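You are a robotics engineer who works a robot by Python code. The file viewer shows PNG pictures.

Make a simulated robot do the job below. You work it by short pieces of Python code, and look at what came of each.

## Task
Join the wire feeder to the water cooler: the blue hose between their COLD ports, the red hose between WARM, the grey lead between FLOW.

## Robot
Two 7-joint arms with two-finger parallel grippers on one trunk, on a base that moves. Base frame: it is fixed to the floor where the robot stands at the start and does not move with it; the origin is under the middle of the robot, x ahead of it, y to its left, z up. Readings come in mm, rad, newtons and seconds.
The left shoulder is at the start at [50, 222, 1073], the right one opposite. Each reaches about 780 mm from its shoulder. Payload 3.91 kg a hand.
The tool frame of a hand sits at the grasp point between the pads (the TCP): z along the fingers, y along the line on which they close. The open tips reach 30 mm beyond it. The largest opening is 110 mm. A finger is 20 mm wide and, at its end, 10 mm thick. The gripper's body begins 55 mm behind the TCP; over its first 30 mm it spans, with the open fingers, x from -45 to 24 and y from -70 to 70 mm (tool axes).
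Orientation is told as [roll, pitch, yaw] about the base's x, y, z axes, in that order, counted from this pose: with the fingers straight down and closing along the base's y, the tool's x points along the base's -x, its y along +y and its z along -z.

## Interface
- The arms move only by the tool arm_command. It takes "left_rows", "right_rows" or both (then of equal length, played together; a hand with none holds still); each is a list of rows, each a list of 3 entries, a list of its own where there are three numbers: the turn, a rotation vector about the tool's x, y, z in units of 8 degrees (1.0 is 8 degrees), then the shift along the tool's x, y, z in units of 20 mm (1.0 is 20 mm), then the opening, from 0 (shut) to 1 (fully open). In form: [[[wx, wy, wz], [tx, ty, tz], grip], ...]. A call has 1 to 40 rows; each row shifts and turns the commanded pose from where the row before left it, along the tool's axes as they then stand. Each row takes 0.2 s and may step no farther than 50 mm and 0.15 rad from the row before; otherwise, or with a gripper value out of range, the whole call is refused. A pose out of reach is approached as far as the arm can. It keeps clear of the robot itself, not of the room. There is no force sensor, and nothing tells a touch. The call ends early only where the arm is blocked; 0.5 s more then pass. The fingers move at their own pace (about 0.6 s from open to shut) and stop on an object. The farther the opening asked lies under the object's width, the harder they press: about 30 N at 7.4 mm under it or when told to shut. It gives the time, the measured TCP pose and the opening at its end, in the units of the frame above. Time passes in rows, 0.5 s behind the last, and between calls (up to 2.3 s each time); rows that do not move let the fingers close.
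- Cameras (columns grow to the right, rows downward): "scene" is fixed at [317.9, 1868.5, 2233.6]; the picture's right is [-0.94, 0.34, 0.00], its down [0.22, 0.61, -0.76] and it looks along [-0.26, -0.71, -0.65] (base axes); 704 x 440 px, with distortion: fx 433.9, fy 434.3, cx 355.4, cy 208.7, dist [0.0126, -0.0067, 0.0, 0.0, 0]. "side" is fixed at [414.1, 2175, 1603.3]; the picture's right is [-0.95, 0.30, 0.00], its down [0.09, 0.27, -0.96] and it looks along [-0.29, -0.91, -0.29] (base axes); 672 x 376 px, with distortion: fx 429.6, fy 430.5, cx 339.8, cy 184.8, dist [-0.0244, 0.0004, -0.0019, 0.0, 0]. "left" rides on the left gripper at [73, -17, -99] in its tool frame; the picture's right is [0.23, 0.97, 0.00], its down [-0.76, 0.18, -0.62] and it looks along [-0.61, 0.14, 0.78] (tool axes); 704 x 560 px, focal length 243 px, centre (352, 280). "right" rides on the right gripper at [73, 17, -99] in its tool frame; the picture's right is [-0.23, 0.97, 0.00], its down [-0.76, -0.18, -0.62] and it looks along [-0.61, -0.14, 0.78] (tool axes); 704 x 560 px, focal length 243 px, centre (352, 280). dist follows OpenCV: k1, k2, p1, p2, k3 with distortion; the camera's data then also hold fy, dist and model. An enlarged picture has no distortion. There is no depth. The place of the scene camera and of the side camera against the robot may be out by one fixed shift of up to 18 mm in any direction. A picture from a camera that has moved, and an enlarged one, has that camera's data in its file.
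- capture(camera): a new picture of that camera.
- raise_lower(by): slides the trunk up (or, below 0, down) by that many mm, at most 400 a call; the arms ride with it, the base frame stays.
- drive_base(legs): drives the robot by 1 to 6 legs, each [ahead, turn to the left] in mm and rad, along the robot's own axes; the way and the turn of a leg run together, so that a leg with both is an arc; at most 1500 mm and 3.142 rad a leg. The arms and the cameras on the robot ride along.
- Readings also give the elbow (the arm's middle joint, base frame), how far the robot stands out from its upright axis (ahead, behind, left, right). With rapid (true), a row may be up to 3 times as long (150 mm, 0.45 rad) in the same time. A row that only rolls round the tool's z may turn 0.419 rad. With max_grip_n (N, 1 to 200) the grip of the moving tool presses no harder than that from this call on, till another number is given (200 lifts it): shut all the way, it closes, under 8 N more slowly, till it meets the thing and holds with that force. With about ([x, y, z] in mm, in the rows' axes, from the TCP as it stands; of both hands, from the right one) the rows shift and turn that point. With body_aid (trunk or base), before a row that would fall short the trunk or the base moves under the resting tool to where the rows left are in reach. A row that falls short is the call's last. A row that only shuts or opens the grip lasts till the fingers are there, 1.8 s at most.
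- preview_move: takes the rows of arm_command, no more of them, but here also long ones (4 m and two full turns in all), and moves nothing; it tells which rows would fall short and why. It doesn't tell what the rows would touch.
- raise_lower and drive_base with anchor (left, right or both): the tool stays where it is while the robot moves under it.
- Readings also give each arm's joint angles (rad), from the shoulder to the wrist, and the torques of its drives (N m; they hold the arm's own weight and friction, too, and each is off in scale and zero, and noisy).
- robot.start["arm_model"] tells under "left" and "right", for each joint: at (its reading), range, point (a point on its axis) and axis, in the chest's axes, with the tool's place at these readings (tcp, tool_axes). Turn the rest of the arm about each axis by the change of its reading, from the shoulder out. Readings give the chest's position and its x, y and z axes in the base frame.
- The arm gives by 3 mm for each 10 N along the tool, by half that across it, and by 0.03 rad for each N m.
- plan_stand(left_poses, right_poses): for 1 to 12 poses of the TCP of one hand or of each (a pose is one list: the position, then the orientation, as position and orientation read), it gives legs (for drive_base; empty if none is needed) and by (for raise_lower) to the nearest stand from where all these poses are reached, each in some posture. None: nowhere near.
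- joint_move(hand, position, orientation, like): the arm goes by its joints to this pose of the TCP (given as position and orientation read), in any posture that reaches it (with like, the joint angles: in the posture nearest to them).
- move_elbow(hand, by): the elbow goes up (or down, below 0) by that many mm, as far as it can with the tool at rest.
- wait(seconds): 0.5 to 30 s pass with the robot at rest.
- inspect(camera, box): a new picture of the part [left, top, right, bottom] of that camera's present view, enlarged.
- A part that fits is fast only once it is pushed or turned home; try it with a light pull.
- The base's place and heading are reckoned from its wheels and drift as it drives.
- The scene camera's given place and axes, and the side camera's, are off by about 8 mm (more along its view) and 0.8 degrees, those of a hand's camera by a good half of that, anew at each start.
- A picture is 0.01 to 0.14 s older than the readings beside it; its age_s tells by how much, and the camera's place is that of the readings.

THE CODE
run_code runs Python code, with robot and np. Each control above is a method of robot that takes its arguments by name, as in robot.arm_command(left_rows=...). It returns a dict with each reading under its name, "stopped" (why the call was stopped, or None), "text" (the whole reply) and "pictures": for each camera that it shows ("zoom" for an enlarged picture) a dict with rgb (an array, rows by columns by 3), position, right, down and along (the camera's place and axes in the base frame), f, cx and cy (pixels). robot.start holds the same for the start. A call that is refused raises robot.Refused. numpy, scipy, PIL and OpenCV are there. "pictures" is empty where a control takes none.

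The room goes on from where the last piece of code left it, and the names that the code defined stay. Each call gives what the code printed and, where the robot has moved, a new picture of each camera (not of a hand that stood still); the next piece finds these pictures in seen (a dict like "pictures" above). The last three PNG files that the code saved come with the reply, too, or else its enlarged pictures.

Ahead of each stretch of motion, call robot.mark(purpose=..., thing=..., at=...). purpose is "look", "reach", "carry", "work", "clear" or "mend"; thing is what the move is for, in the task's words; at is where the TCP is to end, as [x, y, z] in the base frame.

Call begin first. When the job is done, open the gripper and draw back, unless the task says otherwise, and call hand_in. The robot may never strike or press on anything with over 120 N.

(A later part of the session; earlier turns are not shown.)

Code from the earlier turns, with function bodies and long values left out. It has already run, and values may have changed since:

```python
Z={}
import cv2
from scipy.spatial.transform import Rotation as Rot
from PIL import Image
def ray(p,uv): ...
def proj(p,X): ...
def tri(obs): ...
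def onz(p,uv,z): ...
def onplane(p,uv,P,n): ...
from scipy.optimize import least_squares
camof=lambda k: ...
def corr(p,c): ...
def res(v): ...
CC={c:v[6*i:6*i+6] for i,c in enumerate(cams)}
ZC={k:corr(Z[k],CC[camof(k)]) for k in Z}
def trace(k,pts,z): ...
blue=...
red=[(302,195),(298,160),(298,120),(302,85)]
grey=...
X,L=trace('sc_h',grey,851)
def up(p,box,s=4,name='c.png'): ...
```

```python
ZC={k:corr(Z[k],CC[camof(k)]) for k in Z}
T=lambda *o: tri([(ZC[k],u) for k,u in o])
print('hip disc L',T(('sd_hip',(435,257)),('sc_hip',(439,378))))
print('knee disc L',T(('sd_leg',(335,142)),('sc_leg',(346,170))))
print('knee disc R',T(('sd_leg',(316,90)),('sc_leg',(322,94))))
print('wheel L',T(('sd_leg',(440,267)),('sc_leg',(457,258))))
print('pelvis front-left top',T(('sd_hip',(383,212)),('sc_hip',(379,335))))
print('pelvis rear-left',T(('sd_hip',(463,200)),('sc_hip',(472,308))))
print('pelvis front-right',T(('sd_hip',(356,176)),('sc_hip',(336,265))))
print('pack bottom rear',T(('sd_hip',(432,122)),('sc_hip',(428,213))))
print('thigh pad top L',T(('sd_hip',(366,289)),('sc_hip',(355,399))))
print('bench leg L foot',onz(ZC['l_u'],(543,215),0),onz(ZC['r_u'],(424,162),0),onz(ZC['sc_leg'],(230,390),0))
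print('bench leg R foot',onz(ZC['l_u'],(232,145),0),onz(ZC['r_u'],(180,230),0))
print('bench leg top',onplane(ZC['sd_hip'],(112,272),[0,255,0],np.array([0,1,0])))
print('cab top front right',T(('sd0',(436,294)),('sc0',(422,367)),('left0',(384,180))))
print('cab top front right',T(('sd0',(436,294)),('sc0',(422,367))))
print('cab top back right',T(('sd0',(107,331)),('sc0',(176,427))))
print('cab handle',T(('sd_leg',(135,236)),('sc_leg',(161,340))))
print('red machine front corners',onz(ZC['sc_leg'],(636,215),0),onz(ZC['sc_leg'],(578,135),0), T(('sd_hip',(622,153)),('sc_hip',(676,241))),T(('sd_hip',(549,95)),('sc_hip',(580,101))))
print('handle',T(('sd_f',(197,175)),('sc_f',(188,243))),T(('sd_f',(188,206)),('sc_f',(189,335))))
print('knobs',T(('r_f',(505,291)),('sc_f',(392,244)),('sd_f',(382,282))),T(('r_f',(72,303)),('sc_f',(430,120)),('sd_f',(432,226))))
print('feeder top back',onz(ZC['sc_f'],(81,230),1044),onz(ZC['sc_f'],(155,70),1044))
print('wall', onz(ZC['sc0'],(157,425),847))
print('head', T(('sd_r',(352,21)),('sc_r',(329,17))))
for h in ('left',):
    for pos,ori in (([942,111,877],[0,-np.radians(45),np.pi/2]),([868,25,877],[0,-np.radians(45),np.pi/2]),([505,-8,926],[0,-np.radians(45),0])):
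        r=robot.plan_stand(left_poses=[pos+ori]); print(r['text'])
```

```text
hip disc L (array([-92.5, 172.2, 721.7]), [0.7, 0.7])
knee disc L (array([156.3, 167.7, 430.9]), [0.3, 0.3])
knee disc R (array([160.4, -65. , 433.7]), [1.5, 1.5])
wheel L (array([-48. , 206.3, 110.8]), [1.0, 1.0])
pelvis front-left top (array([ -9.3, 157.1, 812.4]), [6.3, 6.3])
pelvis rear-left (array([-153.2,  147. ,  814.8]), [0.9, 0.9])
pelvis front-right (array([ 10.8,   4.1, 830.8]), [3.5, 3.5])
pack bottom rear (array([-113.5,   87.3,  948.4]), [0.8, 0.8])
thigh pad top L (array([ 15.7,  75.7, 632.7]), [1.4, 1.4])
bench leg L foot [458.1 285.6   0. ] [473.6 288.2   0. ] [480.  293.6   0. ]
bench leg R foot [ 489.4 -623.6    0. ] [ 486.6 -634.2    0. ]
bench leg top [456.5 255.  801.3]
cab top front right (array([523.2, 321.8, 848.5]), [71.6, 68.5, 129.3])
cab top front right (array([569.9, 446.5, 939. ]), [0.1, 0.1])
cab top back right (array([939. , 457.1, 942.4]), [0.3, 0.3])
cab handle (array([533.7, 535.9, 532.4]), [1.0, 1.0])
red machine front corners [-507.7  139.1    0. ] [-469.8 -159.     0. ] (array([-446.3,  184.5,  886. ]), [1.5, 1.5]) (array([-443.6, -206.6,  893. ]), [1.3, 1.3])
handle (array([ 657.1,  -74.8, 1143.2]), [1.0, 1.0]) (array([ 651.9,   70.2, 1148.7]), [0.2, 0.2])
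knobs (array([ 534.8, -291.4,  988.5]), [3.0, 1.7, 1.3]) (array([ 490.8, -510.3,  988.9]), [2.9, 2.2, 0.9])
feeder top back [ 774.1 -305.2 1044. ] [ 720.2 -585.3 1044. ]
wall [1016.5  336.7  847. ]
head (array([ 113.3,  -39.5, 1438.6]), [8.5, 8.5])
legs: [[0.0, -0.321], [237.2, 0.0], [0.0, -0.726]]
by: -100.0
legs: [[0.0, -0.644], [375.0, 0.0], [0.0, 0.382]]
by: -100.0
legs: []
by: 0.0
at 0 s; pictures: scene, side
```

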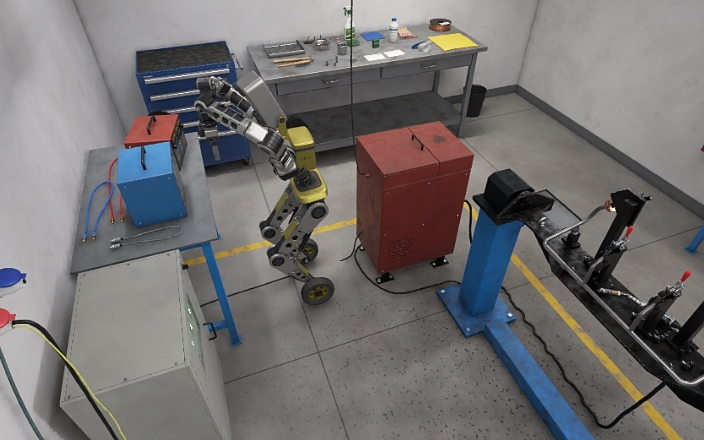

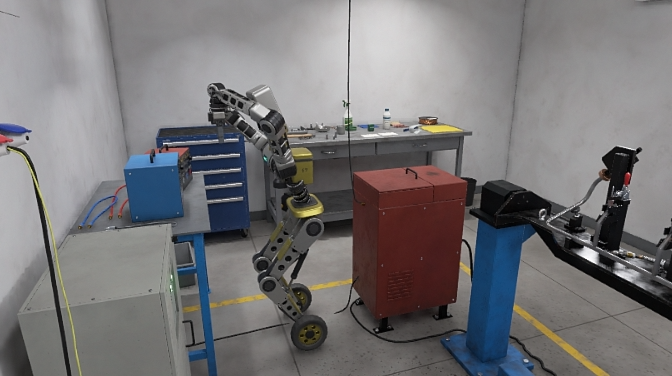

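```python
AM=robot.start['arm_model']
R0=np.diag([-1.,1,-1])
def o2R(o): return Rot.from_euler('xyz',o).as_matrix()@R0
def R2o(R): return Rot.from_matrix(R@R0).as_euler('xyz')
def Rz(a): return Rot.from_euler('z',a).as_matrix()
def fk(h,q):
    m=AM[h]; R=np.eye(3); t=np.zeros(3); pts=[]; ax=[]
    for i in range(7):
        p=np.array(m['point'][i]); a=np.array(m['axis'][i],float); a/=np.linalg.norm(a)
        pts.append(R@p+t); ax.append(R@a)
        Ri=Rot.from_rotvec(a*(q[i]-m['at'][i])).as_matrix()
        t=R@(p-Ri@p)+t; R=R@Ri
    return R@np.array(m['tcp'])+t, R@np.array(m['tool_axes']).T, np.array(pts), np.array(ax)
def graspR(yaw,a,roll=0):
    # plug tip direction = yaw; hand slanted by a toward the tip; roll about plug axis (positive leans the hand to the right)
    return Rz(np.radians(yaw))@Rot.from_euler('x',np.radians(roll)).as_matrix()@o2R([0,-np.radians(a),0])
BOX={'cooler':([655,-7,975],[115,139,129],np.radians(1)),'handle':([655,-2,1128],[12,85,28],0),
     'feeder':([637,-427,945],[115,139,99],np.radians(-11.2)),'fhandle':([637,-427,1068],[12,85,28],np.radians(-11.2)),'bench':([725,-172,820],[303,497,27],0),'cab':([760,800,470],[200,350,472],0)}
def bdist(X,b):
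    c,hs,y=BOX[b]; d=np.abs((np.atleast_2d(X)-c)@Rz(y))-hs
    return np.linalg.norm(np.maximum(d,0),axis=1)+np.minimum(d.max(1),0)
def armclear(S,E,W):
    t=np.linspace(0,1,25)[:,None]
    u=min(bdist(S+(E-S)*t,b).min() for b in BOX)-48
    f=min((bdist(E+(W-E)*t,b)-(42-8*t[:,0])).min() for b in BOX)
    return u,f
def ik(h,p,R,q0,elb=None,w=0.02):
    lo,hi=np.array(AM[h]['range']).T
    def f(q):
        P_,R_,pts,_=fk(h,q)
        r=[(P_-p)/1.0,Rot.from_matrix(R_@R.T).as_rotvec()*300,(q-q0)*0.5]
        if elb is not None: r.append((pts[3]-elb)*w)
        return np.concatenate(r)
    s=least_squares(f,np.clip(q0,lo+1e-3,hi-1e-3),bounds=(lo,hi))
    P_,R_,pts,_=fk(h,s.x)
    return s.x,np.linalg.norm(P_-p)+300*np.linalg.norm(Rot.from_matrix(R_@R.T).as_rotvec()),pts
def trystand(h,base,zc,p,R,q0,elb=None):
    B=Rz(base[2]); c=np.array([base[0],base[1],zc])
    q,e,pts=ik(h,B.T@(np.array(p)-c),B.T@R,np.array(q0),None if elb is None else B.T@(np.array(elb)-c))
    W=pts@B.T+c
    return q,e,W,armclear(W[1],W[3],W[5])
q0=AM['right']['at']
for base in ((290,78,np.radians(30)),(290,120,np.radians(30)),(250,100,np.radians(45)),(320,100,np.radians(20)),(260,80,np.radians(30))):
  for nm,p in (('blue',[942,111,880]),('red',[868,22,880])):
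    for a in (25,30,35):
        q,e,W,cl=trystand('right',base,1240,p,graspR(90,a),q0,elb=[700,-130,1500])
        print(np.round(base,2),nm,a,np.round(q,2).tolist(),round(e,1),W[3],np.round(cl))
```

```text
[290.   78.    0.5] blue 25 [1.7, 0.68, -2.57, 1.48, -1.8, 0.18, -3.0] 141.6 [ 740.3 -124.3 1254.3] [49. -5.]
[290.   78.    0.5] blue 30 [1.68, 0.71, -2.57, 1.47, -1.82, 0.08, -3.0] 139.1 [ 739.4 -132.4 1249.2] [47. -7.]
[290.   78.    0.5] blue 35 [1.47, 0.58, -2.57, 0.81, -2.86, -0.74, -1.87] 43.1 [ 739.6  -95.8 1197.4] [4. 8.]
[290.   78.    0.5] red 25 [1.73, 0.97, -2.57, 1.74, -2.01, 0.25, -3.0] 111.2 [ 717.9 -208.  1251.7] [ 74. -38.]
[290.   78.    0.5] red 30 [1.7, 1.0, -2.57, 1.73, -2.05, 0.14, -3.0] 111.1 [ 714.3 -216.2 1246.1] [ 75. -43.]
[290.   78.    0.5] red 35 [1.67, 1.03, -2.57, 1.7, -2.08, 0.01, -3.0] 110.3 [ 711.2 -222.7 1240.1] [ 76. -43.]
[290.  120.    0.5] blue 25 [1.7, 0.78, -2.57, 1.53, -1.89, 0.18, -3.0] 146.7 [ 735.2 -112.6 1251.7] [44. -9.]
[290.  120.    0.5] blue 30 [1.68, 0.81, -2.57, 1.51, -1.91, 0.07, -3.0] 144.8 [ 733.6 -120.3 1246.4] [ 41. -12.]
[290.  120.    0.5] blue 35 [1.46, 0.66, -2.57, 0.81, -2.86, -0.79, -1.93] 47.7 [ 737.9  -77.7 1196.4] [2. 7.]
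[290.  120.    0.5] red 25 [1.71, 1.08, -2.57, 1.76, -2.11, 0.24, -3.0] 127.5 [ 704.2 -194.  1244.4] [ 59. -46.]
[290.  120.    0.5] red 30 [1.68, 1.1, -2.57, 1.73, -2.15, 0.12, -3.0] 127.6 [ 700.  -201.1 1239. ] [ 60. -51.]
[290.  120.    0.5] red 35 [1.54, 1.01, -2.57, 1.29, -2.86, -0.56, -2.23] 79.3 [ 711.7 -178.1 1218.2] [ 39. -27.]
[250.  100.    0.8] blue 25 [1.69, 1.11, -2.57, 1.52, -1.96, 0.18, -3.0] 155.4 [ 728.6 -106.2 1240.7] [ 36. -18.]
[250.  100.    0.8] blue 30 [1.67, 1.13, -2.57, 1.5, -1.98, 0.06, -3.0] 153.5 [ 726.6 -112.4 1236.2] [ 33. -20.]
[250.  100.    0.8] blue 35 [1.42, 0.92, -2.57, 0.74, -2.86, -0.88, -1.93] 38.6 [ 735.4  -54.7 1194.3] [0. 8.]
[250.  100.    0.8] red 25 [-1.07, 2.17, -0.2, 1.44, -2.71, -0.53, -2.13] 0.1 [ 726.6  -87.6 1302.4] [77. 22.]
[250.  100.    0.8] red 30 [-1.09, 2.15, -0.21, 1.42, -2.56, -0.6, -2.28] 0.1 [ 726.5  -93.8 1295.5] [73. 18.]
[250.  100.    0.8] red 35 [-1.13, 2.12, -0.2, 1.38, -2.45, -0.69, -2.4] 0.1 [ 726.6  -99.2 1287.2] [68. 14.]
[320.  100.    0.3] blue 25 [1.7, 0.49, -2.57, 1.48, -1.78, 0.16, -3.0] 141.7 [ 739.2 -121.9 1258.1] [51. -5.]
[320.  100.    0.3] blue 30 [1.68, 0.52, -2.57, 1.47, -1.8, 0.06, -3.0] 139.2 [ 738.5 -130.4 1252.7] [49. -7.]
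[320.  100.    0.3] blue 35 [1.49, 0.42, -2.57, 0.86, -2.86, -0.69, -1.89] 45.2 [ 738.6 -103.9 1201.9] [9. 9.]
[320.  100.    0.3] red 25 [1.73, 0.78, -2.57, 1.74, -1.99, 0.23, -3.0] 108.3 [ 718.3 -204.8 1258.9] [ 77. -38.]
[320.  100.    0.3] red 30 [1.71, 0.81, -2.57, 1.73, -2.03, 0.12, -3.0] 108.3 [ 714.8 -213.8 1252.6] [ 78. -39.]
[320.  100.    0.3] red 35 [1.68, 0.84, -2.57, 1.7, -2.06, 0.01, -3.0] 108.0 [ 711.6 -221.3 1245.9] [ 78. -43.]
[260.   80.    0.5] blue 25 [1.68, 0.66, -2.57, 1.42, -1.8, 0.15, -3.0] 163.5 [ 710.9 -118.2 1249.9] [ 47. -25.]
[260.   80.    0.5] blue 30 [1.66, 0.69, -2.57, 1.41, -1.82, 0.05, -3.0] 160.9 [ 710.2 -125.7 1245. ] [ 45. -28.]
[260.   80.    0.5] blue 35 [1.18, 0.36, -2.57, 0.03, -2.86, -1.18, -1.7] 26.9 [ 682.1  -40.8 1117. ] [-55. -51.]
[260.   80.    0.5] red 25 [1.72, 0.94, -2.57, 1.67, -2.01, 0.22, -3.0] 129.8 [ 691.1 -198.4 1250. ] [ 77. -52.]
[260.   80.    0.5] red 30 [1.69, 0.97, -2.57, 1.65, -2.04, 0.1, -3.0] 129.1 [ 688.  -206.1 1244.4] [ 78. -55.]
[260.   80.    0.5] red 35 [1.53, 0.87, -2.57, 1.15, -2.86, -0.62, -2.11] 65.5 [ 697.4 -178.7 1215.9] [ 49. -28.]
at 0 s; pictures: none, as the robot has not moved
```

```python
import time
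def _prep(h):
    m=AM[h]; A=np.array(m['axis'],float); A/=np.linalg.norm(A,axis=1)[:,None]
    K=[np.array([[0,-a[2],a[1]],[a[2],0,-a[0]],[-a[1],a[0],0]]) for a in A]
    return dict(A=A,K=K,K2=[k@k for k in K],P=np.array(m['point'],float),at=np.array(m['at']),tcp=np.array(m['tcp']),T=np.array(m['tool_axes']).T,lo=np.array(m['range'])[:,0],hi=np.array(m['range'])[:,1])
MD={h:_prep(h) for h in AM if h in('left','right')}
I3=np.eye(3)
def fk(h,q):
    m=MD[h]; R=I3; t=np.zeros(3); pts=np.zeros((7,3)); ax=np.zeros((7,3)); d=q-m['at']; s=np.sin(d); c=1-np.cos(d)
    for i in range(7):
        p=m['P'][i]; pts[i]=R@p+t; ax[i]=R@m['A'][i]
        Ri=I3+s[i]*m['K'][i]+c[i]*m['K2'][i]
        R=R@Ri; t=pts[i]-R@p
    return R@m['tcp']+t, R@m['T'], pts, ax
def rv(R): return cv2.Rodrigues(R)[0].ravel()
def ikd(h,p,R,q,it=60,lim=True,mg=0.02):
    m=MD[h]; q=np.array(q,float); lo=m['lo']+mg; hi=m['hi']-mg
    for k in range(it):
        P_,R_,pts,ax=fk(h,q); e=np.r_[p-P_,300*rv(R@R_.T)]
        n=np.linalg.norm(e)
        if n<0.3: break
        J=np.r_[np.cross(ax,P_-pts).T,300*ax.T]
        if n>80: e=e*80/n
        dq=J.T@np.linalg.solve(J@J.T+25*np.eye(6),e)
        if lim:
            blk=((q<=lo+1e-6)&(dq<0))|((q>=hi-1e-6)&(dq>0))
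            if blk.any():
                J=J*(~blk); dq=J.T@np.linalg.solve(J@J.T+25*np.eye(6),e)
        q=q+dq
        if lim: q=np.clip(q,lo,hi)
    return q,n,pts
rng=np.random.default_rng(0)
def allsol(h,base,zc,p,R,n=60):
    B=Rz(base[2]); c=np.array([base[0],base[1],zc]); m=MD[h]; out=[]
    for i in range(n):
        q,e,pts=ikd(h,B.T@(np.array(p)-c),B.T@R,rng.uniform(m['lo'],m['hi']),it=40)
        if e<1:
            W=pts@B.T+c; out.append((min(armclear(W[1],W[3],W[5])),q,W[3]))
    return sorted(out,key=lambda x:-x[0])
t0=time.time()
for h,base in (('right',(290,78,np.radians(30))),('right',(340,-30,np.radians(10))),('left',(290,-200,np.radians(-30))),('left',(290,-50,np.radians(-30)))):
  for nm,p in (('blue',[942,111,880]),('red',[868,22,880])):
    S=allsol(h,base,1240,p,graspR(90,30),n=80)
    print(h,np.round(base,2),nm,len(S))
    for s_ in S[:3]: print('    ',round(s_[0]),np.round(s_[1],2).tolist(),s_[2])
print(time.time()-t0)
```

```text
right [290.   78.    0.5] blue 38
     22 [1.56, 0.58, -2.54, 0.9, -0.12, 0.7, 1.62] [ 742.1  -94.  1221.7]
     21 [1.57, 0.05, 2.55, 0.9, 1.44, 1.04, 1.06] [ 714.9   35.  1221.8]
     21 [1.57, 0.05, 2.55, 0.9, -1.7, -1.04, -2.08] [ 714.8   35.1 1221.8]
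right [290.   78.    0.5] red 34
     11 [1.72, 0.08, 2.55, 1.44, 1.59, 1.05, 0.57] [ 717.1   27.9 1269. ]
     11 [1.72, 0.08, 2.55, 1.44, 1.59, 1.05, 0.57] [ 717.1   27.9 1269. ]
     11 [1.72, 0.08, 2.55, 1.44, 1.59, 1.05, 0.57] [ 717.1   27.9 1269. ]
right [340.  -30.    0.2] blue 0
right [340.  -30.    0.2] red 32
     6 [1.65, 0.16, -2.55, 1.17, -0.19, 0.46, 1.8] [ 725.6 -223.2 1246. ]
     6 [1.65, 0.16, -2.54, 1.17, -0.2, 0.46, 1.8] [ 725.6 -223.7 1245.5]
     6 [1.64, 0.16, -2.54, 1.17, -0.2, 0.46, 1.81] [ 725.6 -223.8 1245.4]
left [ 290.  -200.    -0.5] blue 42
     26 [1.59, 0.91, -2.55, 0.97, -1.45, 1.09, -0.93] [ 724.8   68.4 1227.4]
     26 [1.59, 0.91, -2.55, 0.97, -1.45, 1.09, -0.93] [ 724.8   68.4 1227.4]
     26 [1.59, 0.91, -2.53, 0.97, -1.46, 1.09, -0.93] [ 724.5   69.3 1226.8]
left [ 290.  -200.    -0.5] red 45
     9 [1.72, 0.91, -2.55, 1.43, -1.63, 1.19, -0.49] [ 725.    67.9 1252. ]
     9 [1.7, 0.92, -2.52, 1.43, 1.49, -1.2, 2.65] [ 724.1   70.8 1249.3]
     8 [1.7, 0.92, -2.51, 1.43, -1.65, 1.21, -0.49] [ 723.8   71.7 1248.6]
left [290.  -50.   -0.5] blue 35
     32 [1.57, 0.58, -2.54, 0.91, 1.83, -1.2, 2.38] [ 742.1  124.4 1222.4]
     28 [1.53, 0.62, -2.43, 0.91, 1.74, -1.24, 2.39] [ 741.3  133.2 1215.7]
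     27 [1.52, 0.63, -2.39, 0.91, -1.43, 1.26, -0.75] [ 740.9  136.3 1213.4]
left [290.  -50.   -0.5] red 41
     14 [1.64, 0.48, -2.51, 1.21, -1.36, 1.24, -0.41] [ 741.7   93.8 1243.5]
     10 [1.58, 0.55, -2.36, 1.21, 1.66, -1.33, 2.75] [ 742.4  110.6 1228.5]
     6 [1.52, 0.59, -2.22, 1.21, -1.58, 1.4, -0.39] [ 741.6  122.8 1215. ]
7.375043153762817
at 0 s; pictures: none, as the robot has not moved
```

```python
for base,zc in (((300,-80,-30),1240),((300,0,-30),1240),((300,60,-30),1240),((340,20,-15),1240),((370,0,0),1240),((300,40,-30),1170)):
  b=(base[0],base[1],np.radians(base[2]))
  for nm,p,a in (('blue',[942,113,880],25),('blue',[942,111,880],30),('red',[868,50,880],-35)):
    S=allsol('left',b,zc,p,graspR(90,a),n=70)
    S=[s_ for s_ in S if s_[1][2]<0.5 and s_[1][0]>0]
    print(base,zc,nm,a,len(S))
    last=99
    for s_ in S:
        if s_[0]<last-7 and s_[0]>0: print('    ',round(s_[0]),np.round(s_[1],2).tolist(),s_[2]); last=s_[0]
```

```text
(300, -80, -30) 1240 blue 25 12
     43 [1.63, 0.74, -2.53, 1.06, -1.36, 1.12, -0.76] [ 748.1  139.7 1237.4]
     27 [1.48, 0.84, -2.17, 1.06, 1.52, -1.27, 2.39] [ 740.5  166.2 1210. ]
(300, -80, -30) 1240 blue 30 16
     33 [1.56, 0.72, -2.42, 1.02, 1.66, -1.22, 2.42] [ 748.6  133.9 1223.5]
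     21 [1.43, 0.8, -2.11, 1.02, -1.7, 1.35, -0.72] [ 742.2  154.8 1200.1]
     2 [1.27, 0.85, -1.78, 1.02, 1.23, -1.47, 2.39] [ 733.7  168.5 1173.8]
(300, -80, -30) 1240 red -35 27
     40 [1.14, 1.32, -1.74, 1.44, 2.29, -0.72, 1.72] [ 668.7  290.6 1197.8]
     21 [0.09, 0.92, -0.07, 1.44, -1.66, 1.28, -1.21] [ 603.8  272.8 1060.2]
     9 [0.09, 0.82, 0.04, 1.44, -1.76, 1.37, -1.22] [ 596.6  257.5 1040.4]
     2 [0.1, 0.77, 0.1, 1.44, -1.82, 1.43, -1.23] [ 593.2  247.4 1029.9]
(300, 0, -30) 1240 blue 25 12
     39 [1.56, 0.57, -2.43, 0.95, 1.81, -1.21, 2.44] [ 752.2  168.2 1222.4]
     21 [1.4, 0.67, -2.01, 0.95, 1.48, -1.38, 2.45] [ 747.2  194.9 1190.3]
     3 [1.21, 0.7, -1.57, 0.95, -1.97, 1.53, -0.73] [ 737.1  208.7 1154.3]
(300, 0, -30) 1240 blue 30 20
     34 [1.56, 0.48, -2.53, 0.88, -1.27, 1.24, -0.7] [ 751.   143.6 1219.5]
     26 [1.48, 0.55, -2.28, 0.88, -1.48, 1.34, -0.68] [ 750.4  162.  1203.8]
     18 [1.42, 0.59, -2.11, 0.88, 1.52, -1.4, 2.47] [ 748.6  172.5 1191.2]
(300, 0, -30) 1240 red -35 21
     53 [1.16, 1.17, -1.7, 1.47, -1.05, 0.66, -1.14] [ 693.8  336.  1182.9]
     44 [0.32, 0.91, -0.41, 1.47, -1.68, 1.14, -1.01] [ 636.1  328.2 1066.5]
     36 [0.25, 0.76, -0.17, 1.47, 1.29, -1.3, 2.09] [ 619.1  305.3 1033. ]
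     2 [0.3, 0.3, 0.34, 1.47, 0.78, -1.71, 1.85] [588.4 198.2 975.3]
(300, 60, -30) 1240 blue 25 18
     32 [1.54, 0.36, -2.54, 0.77, -1.13, 1.23, -0.73] [ 745.8  169.2 1214.6]
     21 [1.43, 0.46, -2.16, 0.77, 1.66, -1.36, 2.45] [ 746.7  193.5 1191.2]
     13 [1.34, 0.5, -1.89, 0.77, -1.7, 1.45, -0.69] [ 744.1  205.  1172.7]
(300, 60, -30) 1240 blue 30 20
     20 [1.49, 0.3, -2.54, 0.67, -1.15, 1.31, -0.74] [ 740.2  152.1 1200.1]
     12 [1.42, 0.37, -2.23, 0.67, -1.45, 1.41, -0.71] [ 741.8  170.1 1184.6]
     4 [1.36, 0.41, -2.04, 0.67, -1.62, 1.47, -0.71] [ 741.   178.5 1173.4]
(300, 60, -30) 1240 red -35 16
     60 [1.38, 1.0, -1.99, 1.44, 2.18, -0.54, 2.09] [ 723.4  349.2 1197.7]
     50 [0.47, 0.81, -0.55, 1.44, 1.37, -1.12, 2.25] [ 654.7  352.2 1057.6]
     37 [0.34, 0.54, -0.13, 1.44, 1.07, -1.4, 2.14] [ 620.8  304.9 1004.9]
     22 [0.34, 0.33, 0.12, 1.44, -2.3, 1.58, -1.13] [601.4 256.2 982.1]
     12 [0.36, 0.22, 0.24, 1.44, 0.71, -1.66, 1.93] [593.6 226.2 976.2]
(340, 20, -15) 1240 blue 25 21
     24 [1.52, 0.1, -2.55, 0.71, -1.12, 1.24, -0.78] [ 736.5  163.2 1207.6]
     17 [1.46, 0.17, -2.29, 0.71, -1.38, 1.33, -0.74] [ 737.4  179.7 1193.3]
     8 [1.39, 0.22, -2.04, 0.71, -1.61, 1.41, -0.74] [ 735.8  191.8 1177. ]
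     0 [1.32, 0.24, -1.83, 0.71, 1.33, -1.49, 2.39] [ 732.6  198.8 1161.1]
(340, 20, -15) 1240 blue 30 25
     11 [1.46, 0.04, -2.54, 0.6, -1.17, 1.33, -0.78] [ 730.4  146.6 1191.5]
     2 [1.39, 0.11, -2.21, 0.6, -1.5, 1.43, -0.76] [ 731.2  163.1 1176.1]
(340, 20, -15) 1240 red -35 25
     58 [1.33, 0.77, -1.9, 1.4, 2.06, -0.63, 2.11] [ 707.4  351.4 1179. ]
     49 [0.71, 0.68, -0.9, 1.4, -1.72, 1.1, -0.93] [ 652.2  348.4 1065.8]
     41 [0.55, 0.53, -0.55, 1.4, -1.94, 1.3, -0.98] [ 628.   319.1 1024.9]
     33 [0.48, 0.41, -0.36, 1.4, -2.09, 1.43, -1.04] [ 614.3  293.2 1004.5]
     21 [0.44, 0.26, -0.15, 1.4, 0.87, -1.56, 2.01] [600.4 256.  987.2]
(370, 0, 0) 1240 blue 25 29
(370, 0, 0) 1240 blue 30 0
(370, 0, 0) 1240 red -35 29
     52 [1.33, 0.46, -1.9, 1.26, -1.04, 0.71, -1.11] [ 685.5  338.4 1169.3]
     45 [1.64, 0.24, -2.53, 1.26, -0.05, 0.51, -1.68] [ 712.   282.7 1244.8]
     36 [0.72, 0.33, -0.79, 1.26, 1.22, -1.31, 2.09] [ 618.9  305.  1033.7]
     4 [0.52, -0.05, -0.15, 1.26, 0.64, -1.66, 1.83] [586.  204.5 992.8]
(300, 40, -30) 1170 blue 25 20
     28 [1.75, 0.49, -2.53, 1.02, -1.2, 1.3, -0.69] [ 750.2  187.5 1202.6]
     16 [1.34, 0.67, -1.57, 1.02, -1.93, 1.7, -0.69] [ 746.1  235.5 1114.4]
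     7 [1.09, 0.62, -1.03, 1.02, 0.81, -1.88, 2.34] [ 731.8  230.4 1062.8]
(300, 40, -30) 1170 blue 30 18
     21 [1.72, 0.43, -2.55, 0.95, -1.21, 1.36, -0.68] [ 749.3  169.8 1194.8]
     13 [1.65, 0.51, -2.32, 0.95, 1.74, -1.46, 2.49] [ 751.9  187.7 1177.6]
     4 [1.36, 0.61, -1.64, 0.96, -1.93, 1.73, -0.68] [ 747.7  217.3 1116.6]
(300, 40, -30) 1170 red -35 21
     59 [1.29, 1.17, -1.65, 1.6, -1.22, 0.77, -0.86] [ 699.5  373.  1131.3]
     52 [0.49, 0.93, -0.48, 1.6, 1.44, -1.23, 2.34] [ 660.1  358.1 1015.2]
     40 [0.37, 0.65, -0.1, 1.6, 1.17, -1.52, 2.26] [635.1 309.8 955.9]
     25 [0.38, 0.45, 0.11, 1.6, -2.18, 1.71, -0.98] [620.5 262.1 928.4]
     13 [0.4, 0.31, 0.24, 1.6, -2.33, 1.82, -1.07] [612.7 225.  917.8]
     3 [0.43, 0.22, 0.33, 1.6, 0.69, -1.89, 1.99] [608.9 199.4 915. ]
at 0 s; pictures: none, as the robot has not moved
```

```python
robot.mark(purpose='reach',thing='blue hose',at=[942,110,880])
ST=robot.raise_lower(by=168)
print(ST['text'])
Z['sd_hip2']=robot.inspect(camera='side', box=[180,120,380,250])['pictures']['zoom']
Z['sd_leg2']=robot.inspect(camera='side', box=[160,215,380,361])['pictures']['zoom']
Z['sc_hip2']=robot.inspect(camera='scene', box=[200,110,390,290])['pictures']['zoom']
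```

```text
t: 2.6
left_position: [337.8, 221.6, 1421.3]
left_orientation: [-0.001, 0.001, 0.001]
left_width: 110.0
left_joint angles: [-0.255, 2.559, 0.913, 1.422, 2.536, -1.965, 0.668]
left_joint torques: [4.81, 2.54, 2.4, -4.31, 0.05, -0.1, -0.03]
left_elbow: [126.3, 373.4, 1486.6]
right_position: [321.5, -117.7, 1357.6]
right_orientation: [0.003, 0.001, -0.002]
right_width: 110.3
right_joint angles: [2.272, 0.557, -1.377, 1.672, -0.855, 2.007, -1.798]
right_joint torques: [9.06, -0.65, 4.22, -3.42, 0.01, 0.09, 0.0]
right_elbow: [249.2, -362.5, 1415.4]
trunk travel left (down, up): [-482.0, 0.0]
robot x, y, heading: [1.8, 2.8, -0.003]
stands out: [385.0, 293.0, 448.0, 428.0]
chest position: [-0.2, 0.7, 1241.2]
chest axes: [[1.0, 0.0, 0.0], [0.0, 1.0, 0.0], [0.0, 0.0, 1.0]]
at 3 s; pictures: scene, right, left, side, 027_zoom.png, 028_zoom.png, 029_zoom.png
```

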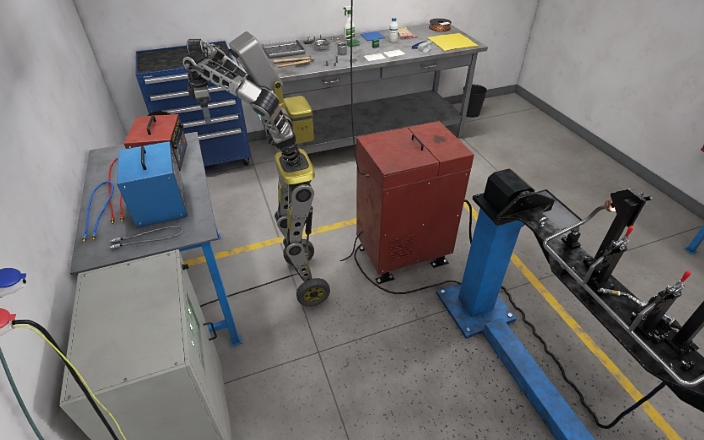

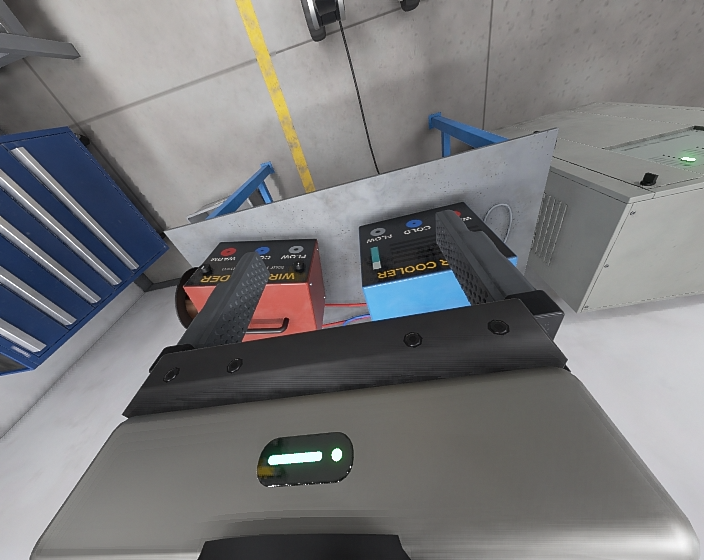

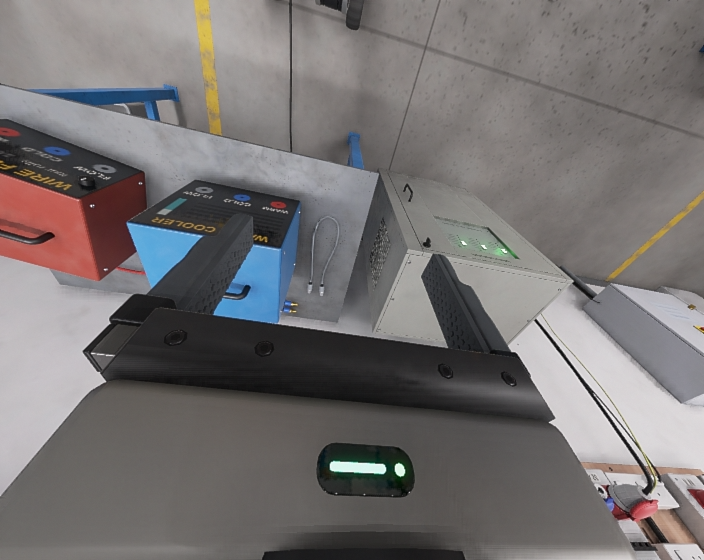

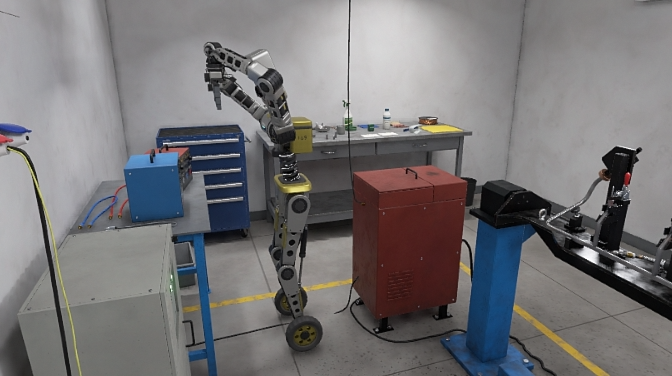

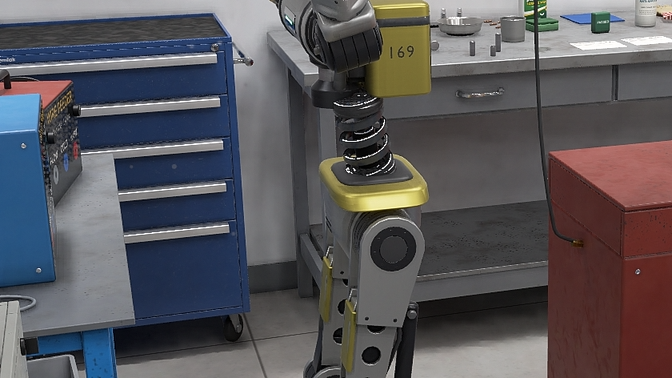

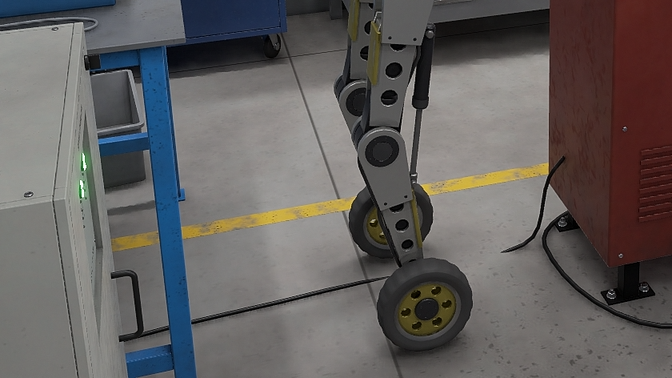

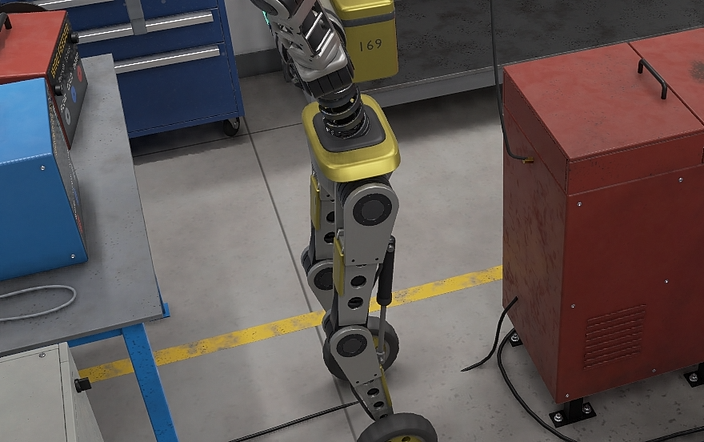

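```python
ZC={k:corr(Z[k],CC[camof(k)]) for k in Z}
Y=np.array([0,1.,0])
print('hip disc',T(('sd_hip2',(392,249)),('sc_hip2',(372,209))))
for nm,u in (('hip plate front',(360,250)),('hip motor front',(352,235)),('pelvis front',(342,205)),('pad',(345,330)),('hip rear',(424,245))):
    print(nm,[onplane(ZC['sd_hip2'],u,[0,y,0],Y) for y in (130,170)])
print('chest front',onplane(ZC['sd_hip2'],(283,15),[0,0,0],Y),onplane(ZC['sd_hip2'],(312,97),[0,0,0],Y))
Z['l_p']=robot.inspect(camera='left', box=[230,190,370,330])['pictures']['zoom']
Z['l_f']=robot.inspect(camera='left', box=[0,100,150,230])['pictures']['zoom']
Z['r_f2']=robot.inspect(camera='right', box=[190,200,470,340])['pictures']['zoom']
```

```text
hip disc (array([-20.1, 164.4, 853.6]), [1.3, 1.3])
hip plate front [array([ 31.4, 130. , 845.6]), array([ 38.8, 170. , 860.3])]
hip motor front [array([ 44.5, 130. , 875.1]), array([ 51.7, 170. , 889.2])]
pelvis front [array([ 59.9, 130. , 932. ]), array([ 66.8, 170. , 945. ])]
pad [array([ 64. , 130. , 696.9]), array([ 70.9, 170. , 714.5])]
hip rear [array([-84.8, 130. , 842.1]), array([-75.1, 170. , 856.8])]
chest front [ 126.6    0.  1246.7] [  83.     0.  1097.3]
at 3 s; pictures: 031_zoom.png, 032_zoom.png, 033_zoom.png
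```

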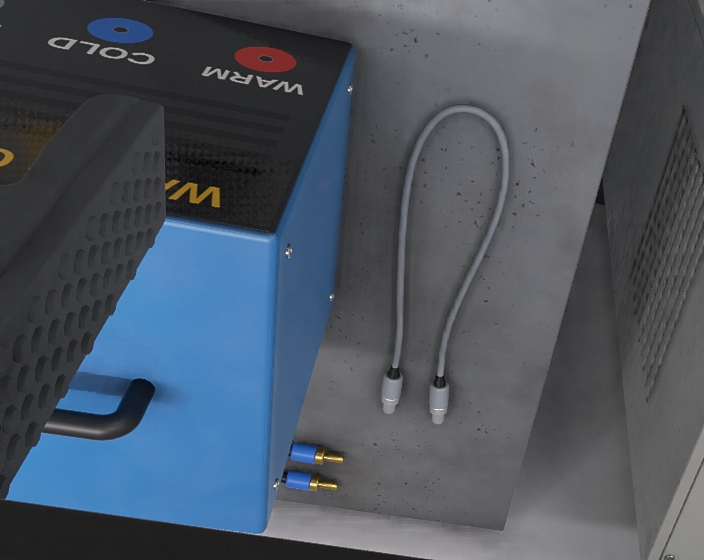

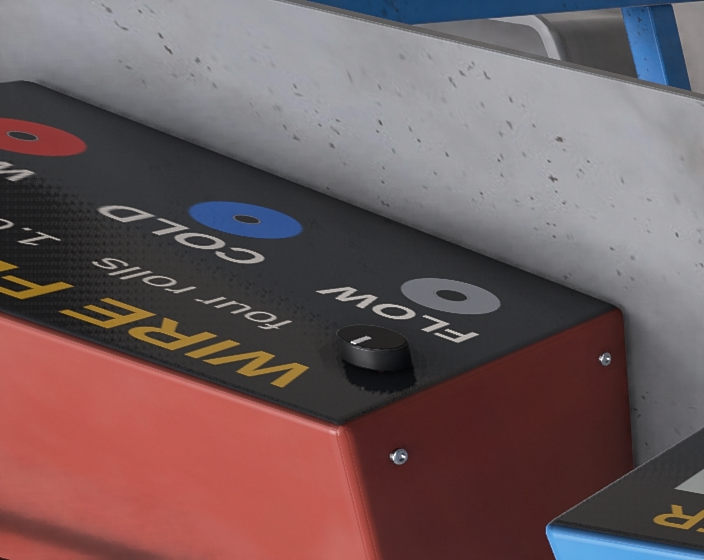

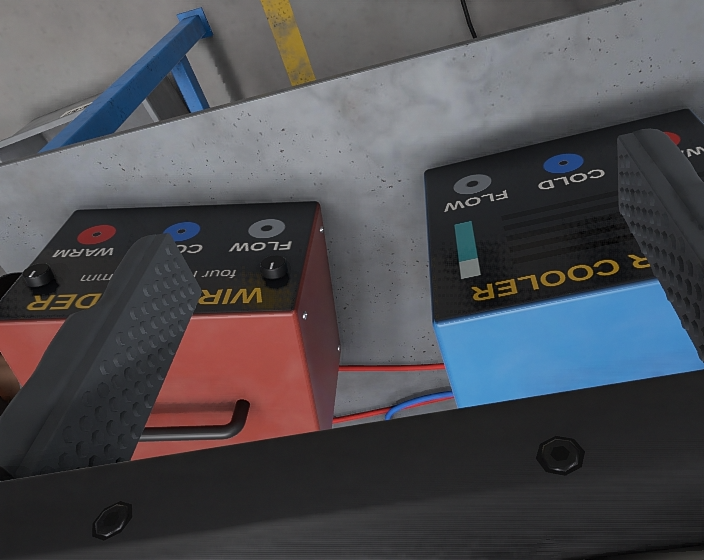

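```python
def best(h,b,zc,p,R,qs):
    B=Rz(b[2]); c=np.array([b[0],b[1],zc]); out=[]
    for q0 in qs:
        q,e,pts=ikd(h,B.T@(np.array(p)-c),B.T@R,q0,it=60,mg=0.06)
        if e<1:
            W=pts@B.T+c; out.append((min(armclear(W[1],W[3],W[5])),q,W[3]))
    return sorted(out,key=lambda x:-x[0])
qs=[np.array([1.6+d1,0.7+d2,q3,1.0,1.66,-1.22,2.42]) for q3 in (-2.56,-2.3,-2.0) for d1,d2 in ((0,0),(0.1,0.3),(-0.1,0.6))]
for hd in (-30,-45,-60,-75):
  for y in (-40,-100,-160):
    th=np.radians(hd); off=50*np.cos(th)-172*np.sin(th); x=424-25-off
    o=[]
    for a in (25,30):
        S=best('left',(x,y,th),1241,[942,111,880],graspR(90,a),qs)
        o.append((round(S[0][0]),np.round(S[0][1],2).tolist()) if S else None)
    print(hd,round(x),y,'shoulder',(np.array([x,y,0])+Rz(th)@[50,222,0])[:2],o)
```

```text
-30 270 -40 shoulder [424.  127.3] [(17, [1.49, 0.59, -2.4, 0.75, 1.84, -1.21, 2.26]), (10, [1.46, 0.53, -2.42, 0.69, 1.82, -1.27, 2.28])]
-30 270 -100 shoulder [424.   67.3] [(19, [1.52, 0.72, -2.43, 0.83, 1.81, -1.15, 2.21]), (11, [1.5, 0.67, -2.46, 0.79, 1.78, -1.2, 2.25])]
-30 270 -160 shoulder [424.    7.3] [(16, [1.53, 0.83, -2.45, 0.83, 1.8, -1.1, 2.12]), (13, [1.51, 0.78, -2.48, 0.81, 1.76, -1.14, 2.17])]
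-45 242 -40 shoulder [434.4  81.6] [(29, [1.56, 0.97, -2.47, 0.91, 1.81, -1.14, 2.28]), (22, [1.53, 0.92, -2.49, 0.87, 1.79, -1.19, 2.31])]
-45 242 -100 shoulder [434.4  21.6] [(25, [1.57, 1.09, -2.49, 0.93, 1.78, -1.1, 2.2]), (21, [1.55, 1.04, -2.51, 0.91, 1.74, -1.14, 2.25])]
-45 242 -160 shoulder [434.4 -38.4] [(22, [1.55, 1.19, -2.49, 0.89, 1.78, -1.05, 2.08]), (19, [1.53, 1.15, -2.5, 0.88, 1.72, -1.09, 2.15])]
-60 225 -40 shoulder [442.3  27.7] [(28, [1.62, 1.38, -2.5, 0.99, 1.73, -1.11, 2.25]), (25, [1.58, 1.32, -2.5, 0.97, 1.7, -1.15, 2.3])]
-60 225 -100 shoulder [442.3 -32.3] [(25, [1.61, 1.48, -2.51, 0.96, 1.71, -1.07, 2.14]), (24, [1.57, 1.43, -2.51, 0.95, 1.68, -1.1, 2.2])]
-60 225 -160 shoulder [442.3 -92.3] [(23, [1.53, 1.54, -2.51, 0.87, 1.81, -1.0, 1.98]), (21, [1.49, 1.5, -2.51, 0.87, 1.75, -1.02, 2.06])]
-75 220 -40 shoulder [447.3 -30.8] [(31, [1.41, 1.74, -2.34, 1.0, 1.73, -1.04, 2.16]), (30, [1.37, 1.69, -2.35, 0.99, 1.7, -1.07, 2.23])]
-75 220 -100 shoulder [447.3 -90.8] [(25, [1.53, 1.82, -2.49, 0.92, 1.77, -1.0, 2.01]), (28, [1.42, 1.74, -2.51, 0.92, 1.8, -0.98, 2.08])]
-75 220 -160 shoulder [ 447.3 -150.8] [(-12, [1.91, 2.0, -2.51, 0.75, 1.47, -1.11, 1.83]), (-21, [1.99, 2.01, -2.51, 0.77, 1.29, -1.17, 1.9])]
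at 3 s; pictures: none, as the robot has not moved
```

```python
qsr=[np.array([1.6+d1,0.7+d2,q3,1.0,-0.2,0.7,1.6]) for q3 in (-2.56,2.56) for d1,d2 in ((0,0),(0.1,0.5))]+[np.array([q1,q2,q3,1.3,0.5,0.6,1.0]) for q1,q2,q3 in ((-1.1,2.15,-0.2),(-1.1,1.9,-0.3),(-0.9,2.0,-0.5),(-1.1,2.4,0))]
t0=time.time()
for hd in (30,45,60,75):
  for y in (40,100,160,220):
    th=np.radians(hd); off=50*np.cos(th)+172*np.sin(th); x=423-25-off
    print(hd,round(x),y,'shoulder',(np.array([x,y,0])+Rz(th)@[50,-222,0])[:2])
    for nm,p in (('blue',[942,111,880]),('red',[868,22,880])):
        o=[]
        for a in (25,30):
            S=best('right',(x,y,th),1241,p,graspR(90,a),qsr)
            o.append((round(S[0][0]),np.round(S[0][1],2).tolist()) if S else None)
        print('    ',nm,o)
print(time.time()-t0)
```

```text
30 269 40 shoulder [ 423.  -127.3]
     blue [(-5, [1.45, 0.39, -2.5, 0.55, -0.21, 0.87, 1.76]), (-7, [1.44, 0.42, -2.46, 0.57, -0.12, 0.84, 1.66])]
     red [(6, [1.68, 0.81, -2.5, 1.31, -0.6, 0.54, 1.93]), (1, [1.66, 0.84, -2.5, 1.31, -0.42, 0.52, 1.73])]
30 269 100 shoulder [423.  -67.3]
     blue [(11, [1.51, 0.55, -2.5, 0.74, -0.24, 0.82, 1.68]), (7, [1.49, 0.59, -2.47, 0.73, -0.14, 0.81, 1.58])]
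     red [(7, [1.7, 0.1, 2.51, 1.34, 1.49, 1.02, 0.67]), (4, [1.68, 0.14, 2.5, 1.33, 1.55, 1.1, 0.62])]
30 269 160 shoulder [423.   -7.3]
     blue [(17, [1.54, 0.69, -2.5, 0.82, -0.26, 0.82, 1.59]), (11, [1.51, 0.72, -2.47, 0.8, -0.15, 0.84, 1.49])]
     red [(11, [1.71, 0.25, 2.51, 1.33, 1.41, 1.04, 0.59]), (7, [1.68, 0.29, 2.51, 1.3, 1.46, 1.12, 0.55])]
30 269 220 shoulder [423.   52.7]
     blue [(18, [1.54, 0.31, 2.5, 0.83, 1.31, 1.13, 0.96]), (10, [1.5, 0.83, -2.47, 0.79, -0.15, 0.9, 1.39])]
     red [(13, [1.71, 0.41, 2.51, 1.27, 1.31, 1.07, 0.54]), (8, [1.67, 0.45, 2.51, 1.22, 1.36, 1.16, 0.51])]
45 241 40 shoulder [433.4 -81.6]
     blue [(18, [1.53, 0.81, -2.5, 0.81, -0.26, 0.76, 1.73]), (15, [1.51, 0.83, -2.49, 0.81, -0.12, 0.75, 1.6])]
     red [(11, [1.74, 0.34, 2.51, 1.4, 1.49, 0.97, 0.66]), (8, [1.72, 0.37, 2.51, 1.38, 1.55, 1.05, 0.6])]
45 241 100 shoulder [433.4 -21.6]
     blue [(24, [1.57, 0.96, -2.5, 0.9, -0.3, 0.77, 1.65]), (20, [1.54, 0.98, -2.49, 0.88, -0.15, 0.77, 1.51])]
     red [(18, [-1.09, 2.13, -0.14, 1.39, 0.31, 0.54, 1.1]), (13, [1.74, 0.53, 2.51, 1.37, 1.45, 1.07, 0.52])]
45 241 160 shoulder [433.4  38.4]
     blue [(26, [1.58, 0.52, 2.5, 0.92, 1.33, 1.1, 0.92]), (20, [1.54, 1.1, -2.49, 0.89, -0.16, 0.83, 1.42])]
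     red [(19, [1.8, 0.67, 2.51, 1.34, 1.27, 0.99, 0.53]), (15, [1.76, 0.7, 2.51, 1.31, 1.33, 1.09, 0.49])]
45 241 220 shoulder [433.4  98.4]
     blue [(29, [1.56, 0.65, 2.51, 0.88, 1.3, 1.15, 0.85]), (21, [1.51, 0.67, 2.51, 0.84, 1.39, 1.23, 0.82])]
     red [(18, [1.81, 0.84, 2.51, 1.25, 1.13, 1.01, 0.52]), (12, [1.74, 0.86, 2.51, 1.2, 1.22, 1.13, 0.48])]
60 224 40 shoulder [441.3 -27.7]
     blue [(29, [1.6, 0.65, 2.51, 0.96, 1.37, 1.04, 1.0]), (24, [1.56, 1.25, -2.5, 0.95, -0.17, 0.73, 1.54])]
     red [(23, [-0.84, 1.99, -0.5, 1.44, 0.52, 0.54, 0.97]), (19, [1.9, 0.86, 2.51, 1.41, 1.32, 0.94, 0.52])]
60 224 100 shoulder [441.3  32.3]
     blue [(32, [1.62, 0.76, 2.51, 0.99, 1.32, 1.07, 0.9]), (25, [1.57, 0.79, 2.51, 0.96, 1.43, 1.15, 0.84])]
     red [(21, [2.42, 1.21, 2.42, 1.39, 0.57, 0.64, 0.83]), (16, [2.47, 1.26, 2.39, 1.36, 0.6, 0.71, 0.77])]
60 224 160 shoulder [441.3  92.3]
     blue [(37, [1.61, 0.89, 2.51, 0.96, 1.28, 1.11, 0.82]), (27, [1.54, 0.91, 2.51, 0.92, 1.4, 1.21, 0.78])]
     red [(18, [-0.6, 1.87, -0.93, 1.3, 0.58, 0.76, 0.75]), (13, [-0.61, 1.83, -0.94, 1.25, 0.66, 0.85, 0.68])]
60 224 220 shoulder [441.3 152.3]
     blue [(31, [1.52, 1.01, 2.51, 0.87, 1.29, 1.2, 0.78]), (19, [1.4, 1.5, -2.51, 0.8, 0.01, 0.98, 1.16])]
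     red [(15, [-0.62, 1.8, -1.06, 1.16, 0.67, 0.92, 0.65]), (9, [-0.64, 1.75, -1.05, 1.1, 0.72, 1.02, 0.61])]
75 219 40 shoulder [446.3  30.8]
     blue [(51, [-1.02, 1.84, -0.47, 1.02, 0.54, 0.77, 1.14]), (45, [-0.97, 1.76, -0.45, 1.0, 0.54, 0.8, 1.08])]
     red [(25, [-0.44, 1.88, -1.23, 1.42, 0.89, 0.73, 0.64]), (22, [-0.46, 1.85, -1.25, 1.38, 0.98, 0.83, 0.56])]
75 219 100 shoulder [446.3  90.8]
     blue [(49, [-0.83, 1.76, -0.73, 1.0, 0.59, 0.85, 1.02]), (43, [2.26, 1.42, 2.44, 0.96, 0.69, 0.92, 0.94])]
     red [(24, [-0.47, 1.82, -1.39, 1.33, 1.0, 0.89, 0.53]), (19, [-0.49, 1.78, -1.4, 1.28, 1.07, 1.0, 0.48])]
75 219 160 shoulder [446.3 150.8]
     blue [(44, [-0.74, 1.69, -0.95, 0.91, 0.69, 0.97, 0.91]), (35, [-0.72, 1.64, -0.96, 0.85, 0.74, 1.04, 0.87])]
     red [(19, [-0.52, 1.73, -1.53, 1.19, 1.09, 1.07, 0.46]), (13, [-0.07, 1.69, -1.92, 1.13, 1.05, 1.13, 0.47])]
75 219 220 shoulder [446.3 210.8]
     blue [(32, [2.6, 1.56, 1.86, 0.75, 0.76, 1.11, 0.85]), (20, [-0.56, 1.52, -1.27, 0.65, 0.82, 1.21, 0.83])]
     red [(9, [-0.05, 1.59, -2.17, 0.99, 1.17, 1.24, 0.45]), (0, [-0.63, 1.52, -1.65, 0.9, 1.26, 1.36, 0.45])]
5.359262704849243
at 3 s; pictures: none, as the robot has not moved
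```

```python
def swivel(h,b,zc,p,R,qs):
    S=best(h,b,zc,p,R,qs); return [(round(s[0]),np.round(s[1],2).tolist()) for s in S[:1]]+[[round(s[0]) for s in S]]
qn=[np.array([1.6+d1,0.9+d2,q3,1.0,-0.2,0.7,1.6]) for q3 in (-2.5,-2.2,-1.8) for d1,d2 in ((0,0),(0.0,0.5))]
for hd,y in ((60,60),(60,129),(75,60),(75,129)):
    th=np.radians(hd); off=50*np.cos(th)+172*np.sin(th); x=423-25-off
    print('right',hd,round(x),y)
    for nm,p,a in (('blue',[942,111,880],28),('red',[868,33,879],0),('red',[868,40,879],-15)):
        print('    ',nm,a,swivel('right',(x,y,th),1241,p,graspR(90,a),qn))
ql=[np.array([q1,q2,q3,1.2,1.66,-1.0,2.3]) for q1,q2,q3 in ((1.6,.7,-2.5),(1.4,.9,-2.0),(1.1,1.0,-1.5),(.6,.9,-.8),(.3,.8,-.3))]
for hd,y in ((-30,-72),(-45,-100),(-45,0),(-20,-50)):
    th=np.radians(hd); off=50*np.cos(th)-172*np.sin(th); x=423-30-off
    print('left',hd,round(x),y)
    for nm,p,a in (('blue',[942,122,880],0),('red',[868,50,879],-35),('re',[915,255,879],40)):
        print('    ',nm,a,swivel('left',(x,y,th),1241,p,graspR(90 if nm!='re' else 65,a),ql))
```

```text
right 60 224 60
     blue 28 [(26, [1.59, 1.29, -2.51, 0.97, -0.26, 0.74, 1.57]), [26, 25, 24, 21, 18, 14]]
     red 0 [(7, [1.48, 1.58, -2.08, 1.47, -1.5, 0.97, 2.49]), [7, 6, 6, 6, 6, 6]]
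     red -15 [(15, [1.8, 1.37, -2.51, 1.41, -1.53, 1.11, 2.65]), [15, 15, 15, 15, 15, 10]]
right 60 224 129
     blue 28 [(25, [1.59, 1.43, -2.51, 0.96, -0.26, 0.81, 1.45]), [25, 25, 25, 22, 21, 18]]
     red 0 [(3, [1.41, 1.73, -2.04, 1.47, -1.47, 0.94, 2.32]), [3, -4, -10, -11, -12, -13]]
     red -15 [(4, [1.47, 1.59, -2.1, 1.46, -1.67, 1.16, 2.55]), [4, 3, 3, 3, 3, 3]]
right 75 219 60
     blue 28 [(28, [1.45, 1.68, -2.37, 1.0, -0.28, 0.77, 1.48]), [28, 24, 24, 23, 22, 22]]
     red 0 [(12, [1.3, 1.93, -2.05, 1.5, -1.38, 0.85, 2.35]), [12, 2, -6, -15, -17, -19]]
     red -15 [(12, [1.34, 1.81, -2.05, 1.48, -1.6, 1.1, 2.59]), [12, 3, -4, -10, -14, -15]]
right 75 219 129
     blue 28 [(24, [1.56, 1.79, -2.51, 0.94, -0.24, 0.87, 1.34]), [24, 23, -4, -5, -13, -21]]
     red 0 [(9, [1.3, 2.05, -2.12, 1.46, -1.29, 0.81, 2.14]), [9, 0, -8, -19, -22, -28]]
     red -15 [(10, [1.28, 1.94, -2.08, 1.48, -1.58, 1.01, 2.45]), [10, 0, -7, -19, -21, -22]]
left -30 264 -72
     blue 0 [(27, [1.5, 0.89, -2.25, 0.83, 2.08, -1.01, 1.91]), [27, 21, 13, 3, -2]]
     red -35 [(33, [0.88, 1.2, -1.33, 1.25, 2.15, -0.88, 1.75]), [33, 33, 31, 30, 25]]
     re 40 [(21, [0.82, 1.16, -1.26, 1.26, 0.7, -1.33, 1.99]), [21, 21, 19, 17, 15]]
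left -45 236 -100
     blue 0 [(25, [1.53, 1.27, -2.37, 0.85, 2.2, -0.97, 1.74]), [25, 17, 8, -6, -17]]
     red -35 [(15, [-0.4, 1.19, 0.18, 1.21, 1.97, -1.09, 1.66]), [15, 15, 13, 13, 12]]
     re 40 [(4, [-0.01, 1.48, -0.67, 1.23, 0.9, -1.07, 2.04]), [4, 3, 2, 0, 0]]
left -45 236 0
     blue 0 [(41, [1.55, 1.13, -2.33, 0.93, 2.09, -0.97, 2.0]), [41, 36, 31, 23, 18]]
     red -35 [(40, [0.76, 1.41, -1.36, 1.32, 2.35, -0.71, 1.73]), [40, 40, 40, 39, 37]]
     re 40 [(29, [0.61, 1.37, -1.16, 1.33, 0.83, -1.31, 2.15]), [29, 29, 28, 26, 24]]
left -20 287 -50
     blue 0 [(27, [1.47, 0.61, -2.2, 0.76, 2.05, -1.05, 1.97]), [27, 23, 17, 10, 5]]
     red -35 [(39, [1.19, 0.95, -1.69, 1.22, 2.18, -0.81, 1.82]), [39, 39, 39, 33, 28]]
     re 40 [(27, [1.28, 0.9, -1.88, 1.22, 0.88, -1.3, 2.13]), [27, 26, 24, 24, 20]]
at 3 s; pictures: none, as the robot has not moved
```

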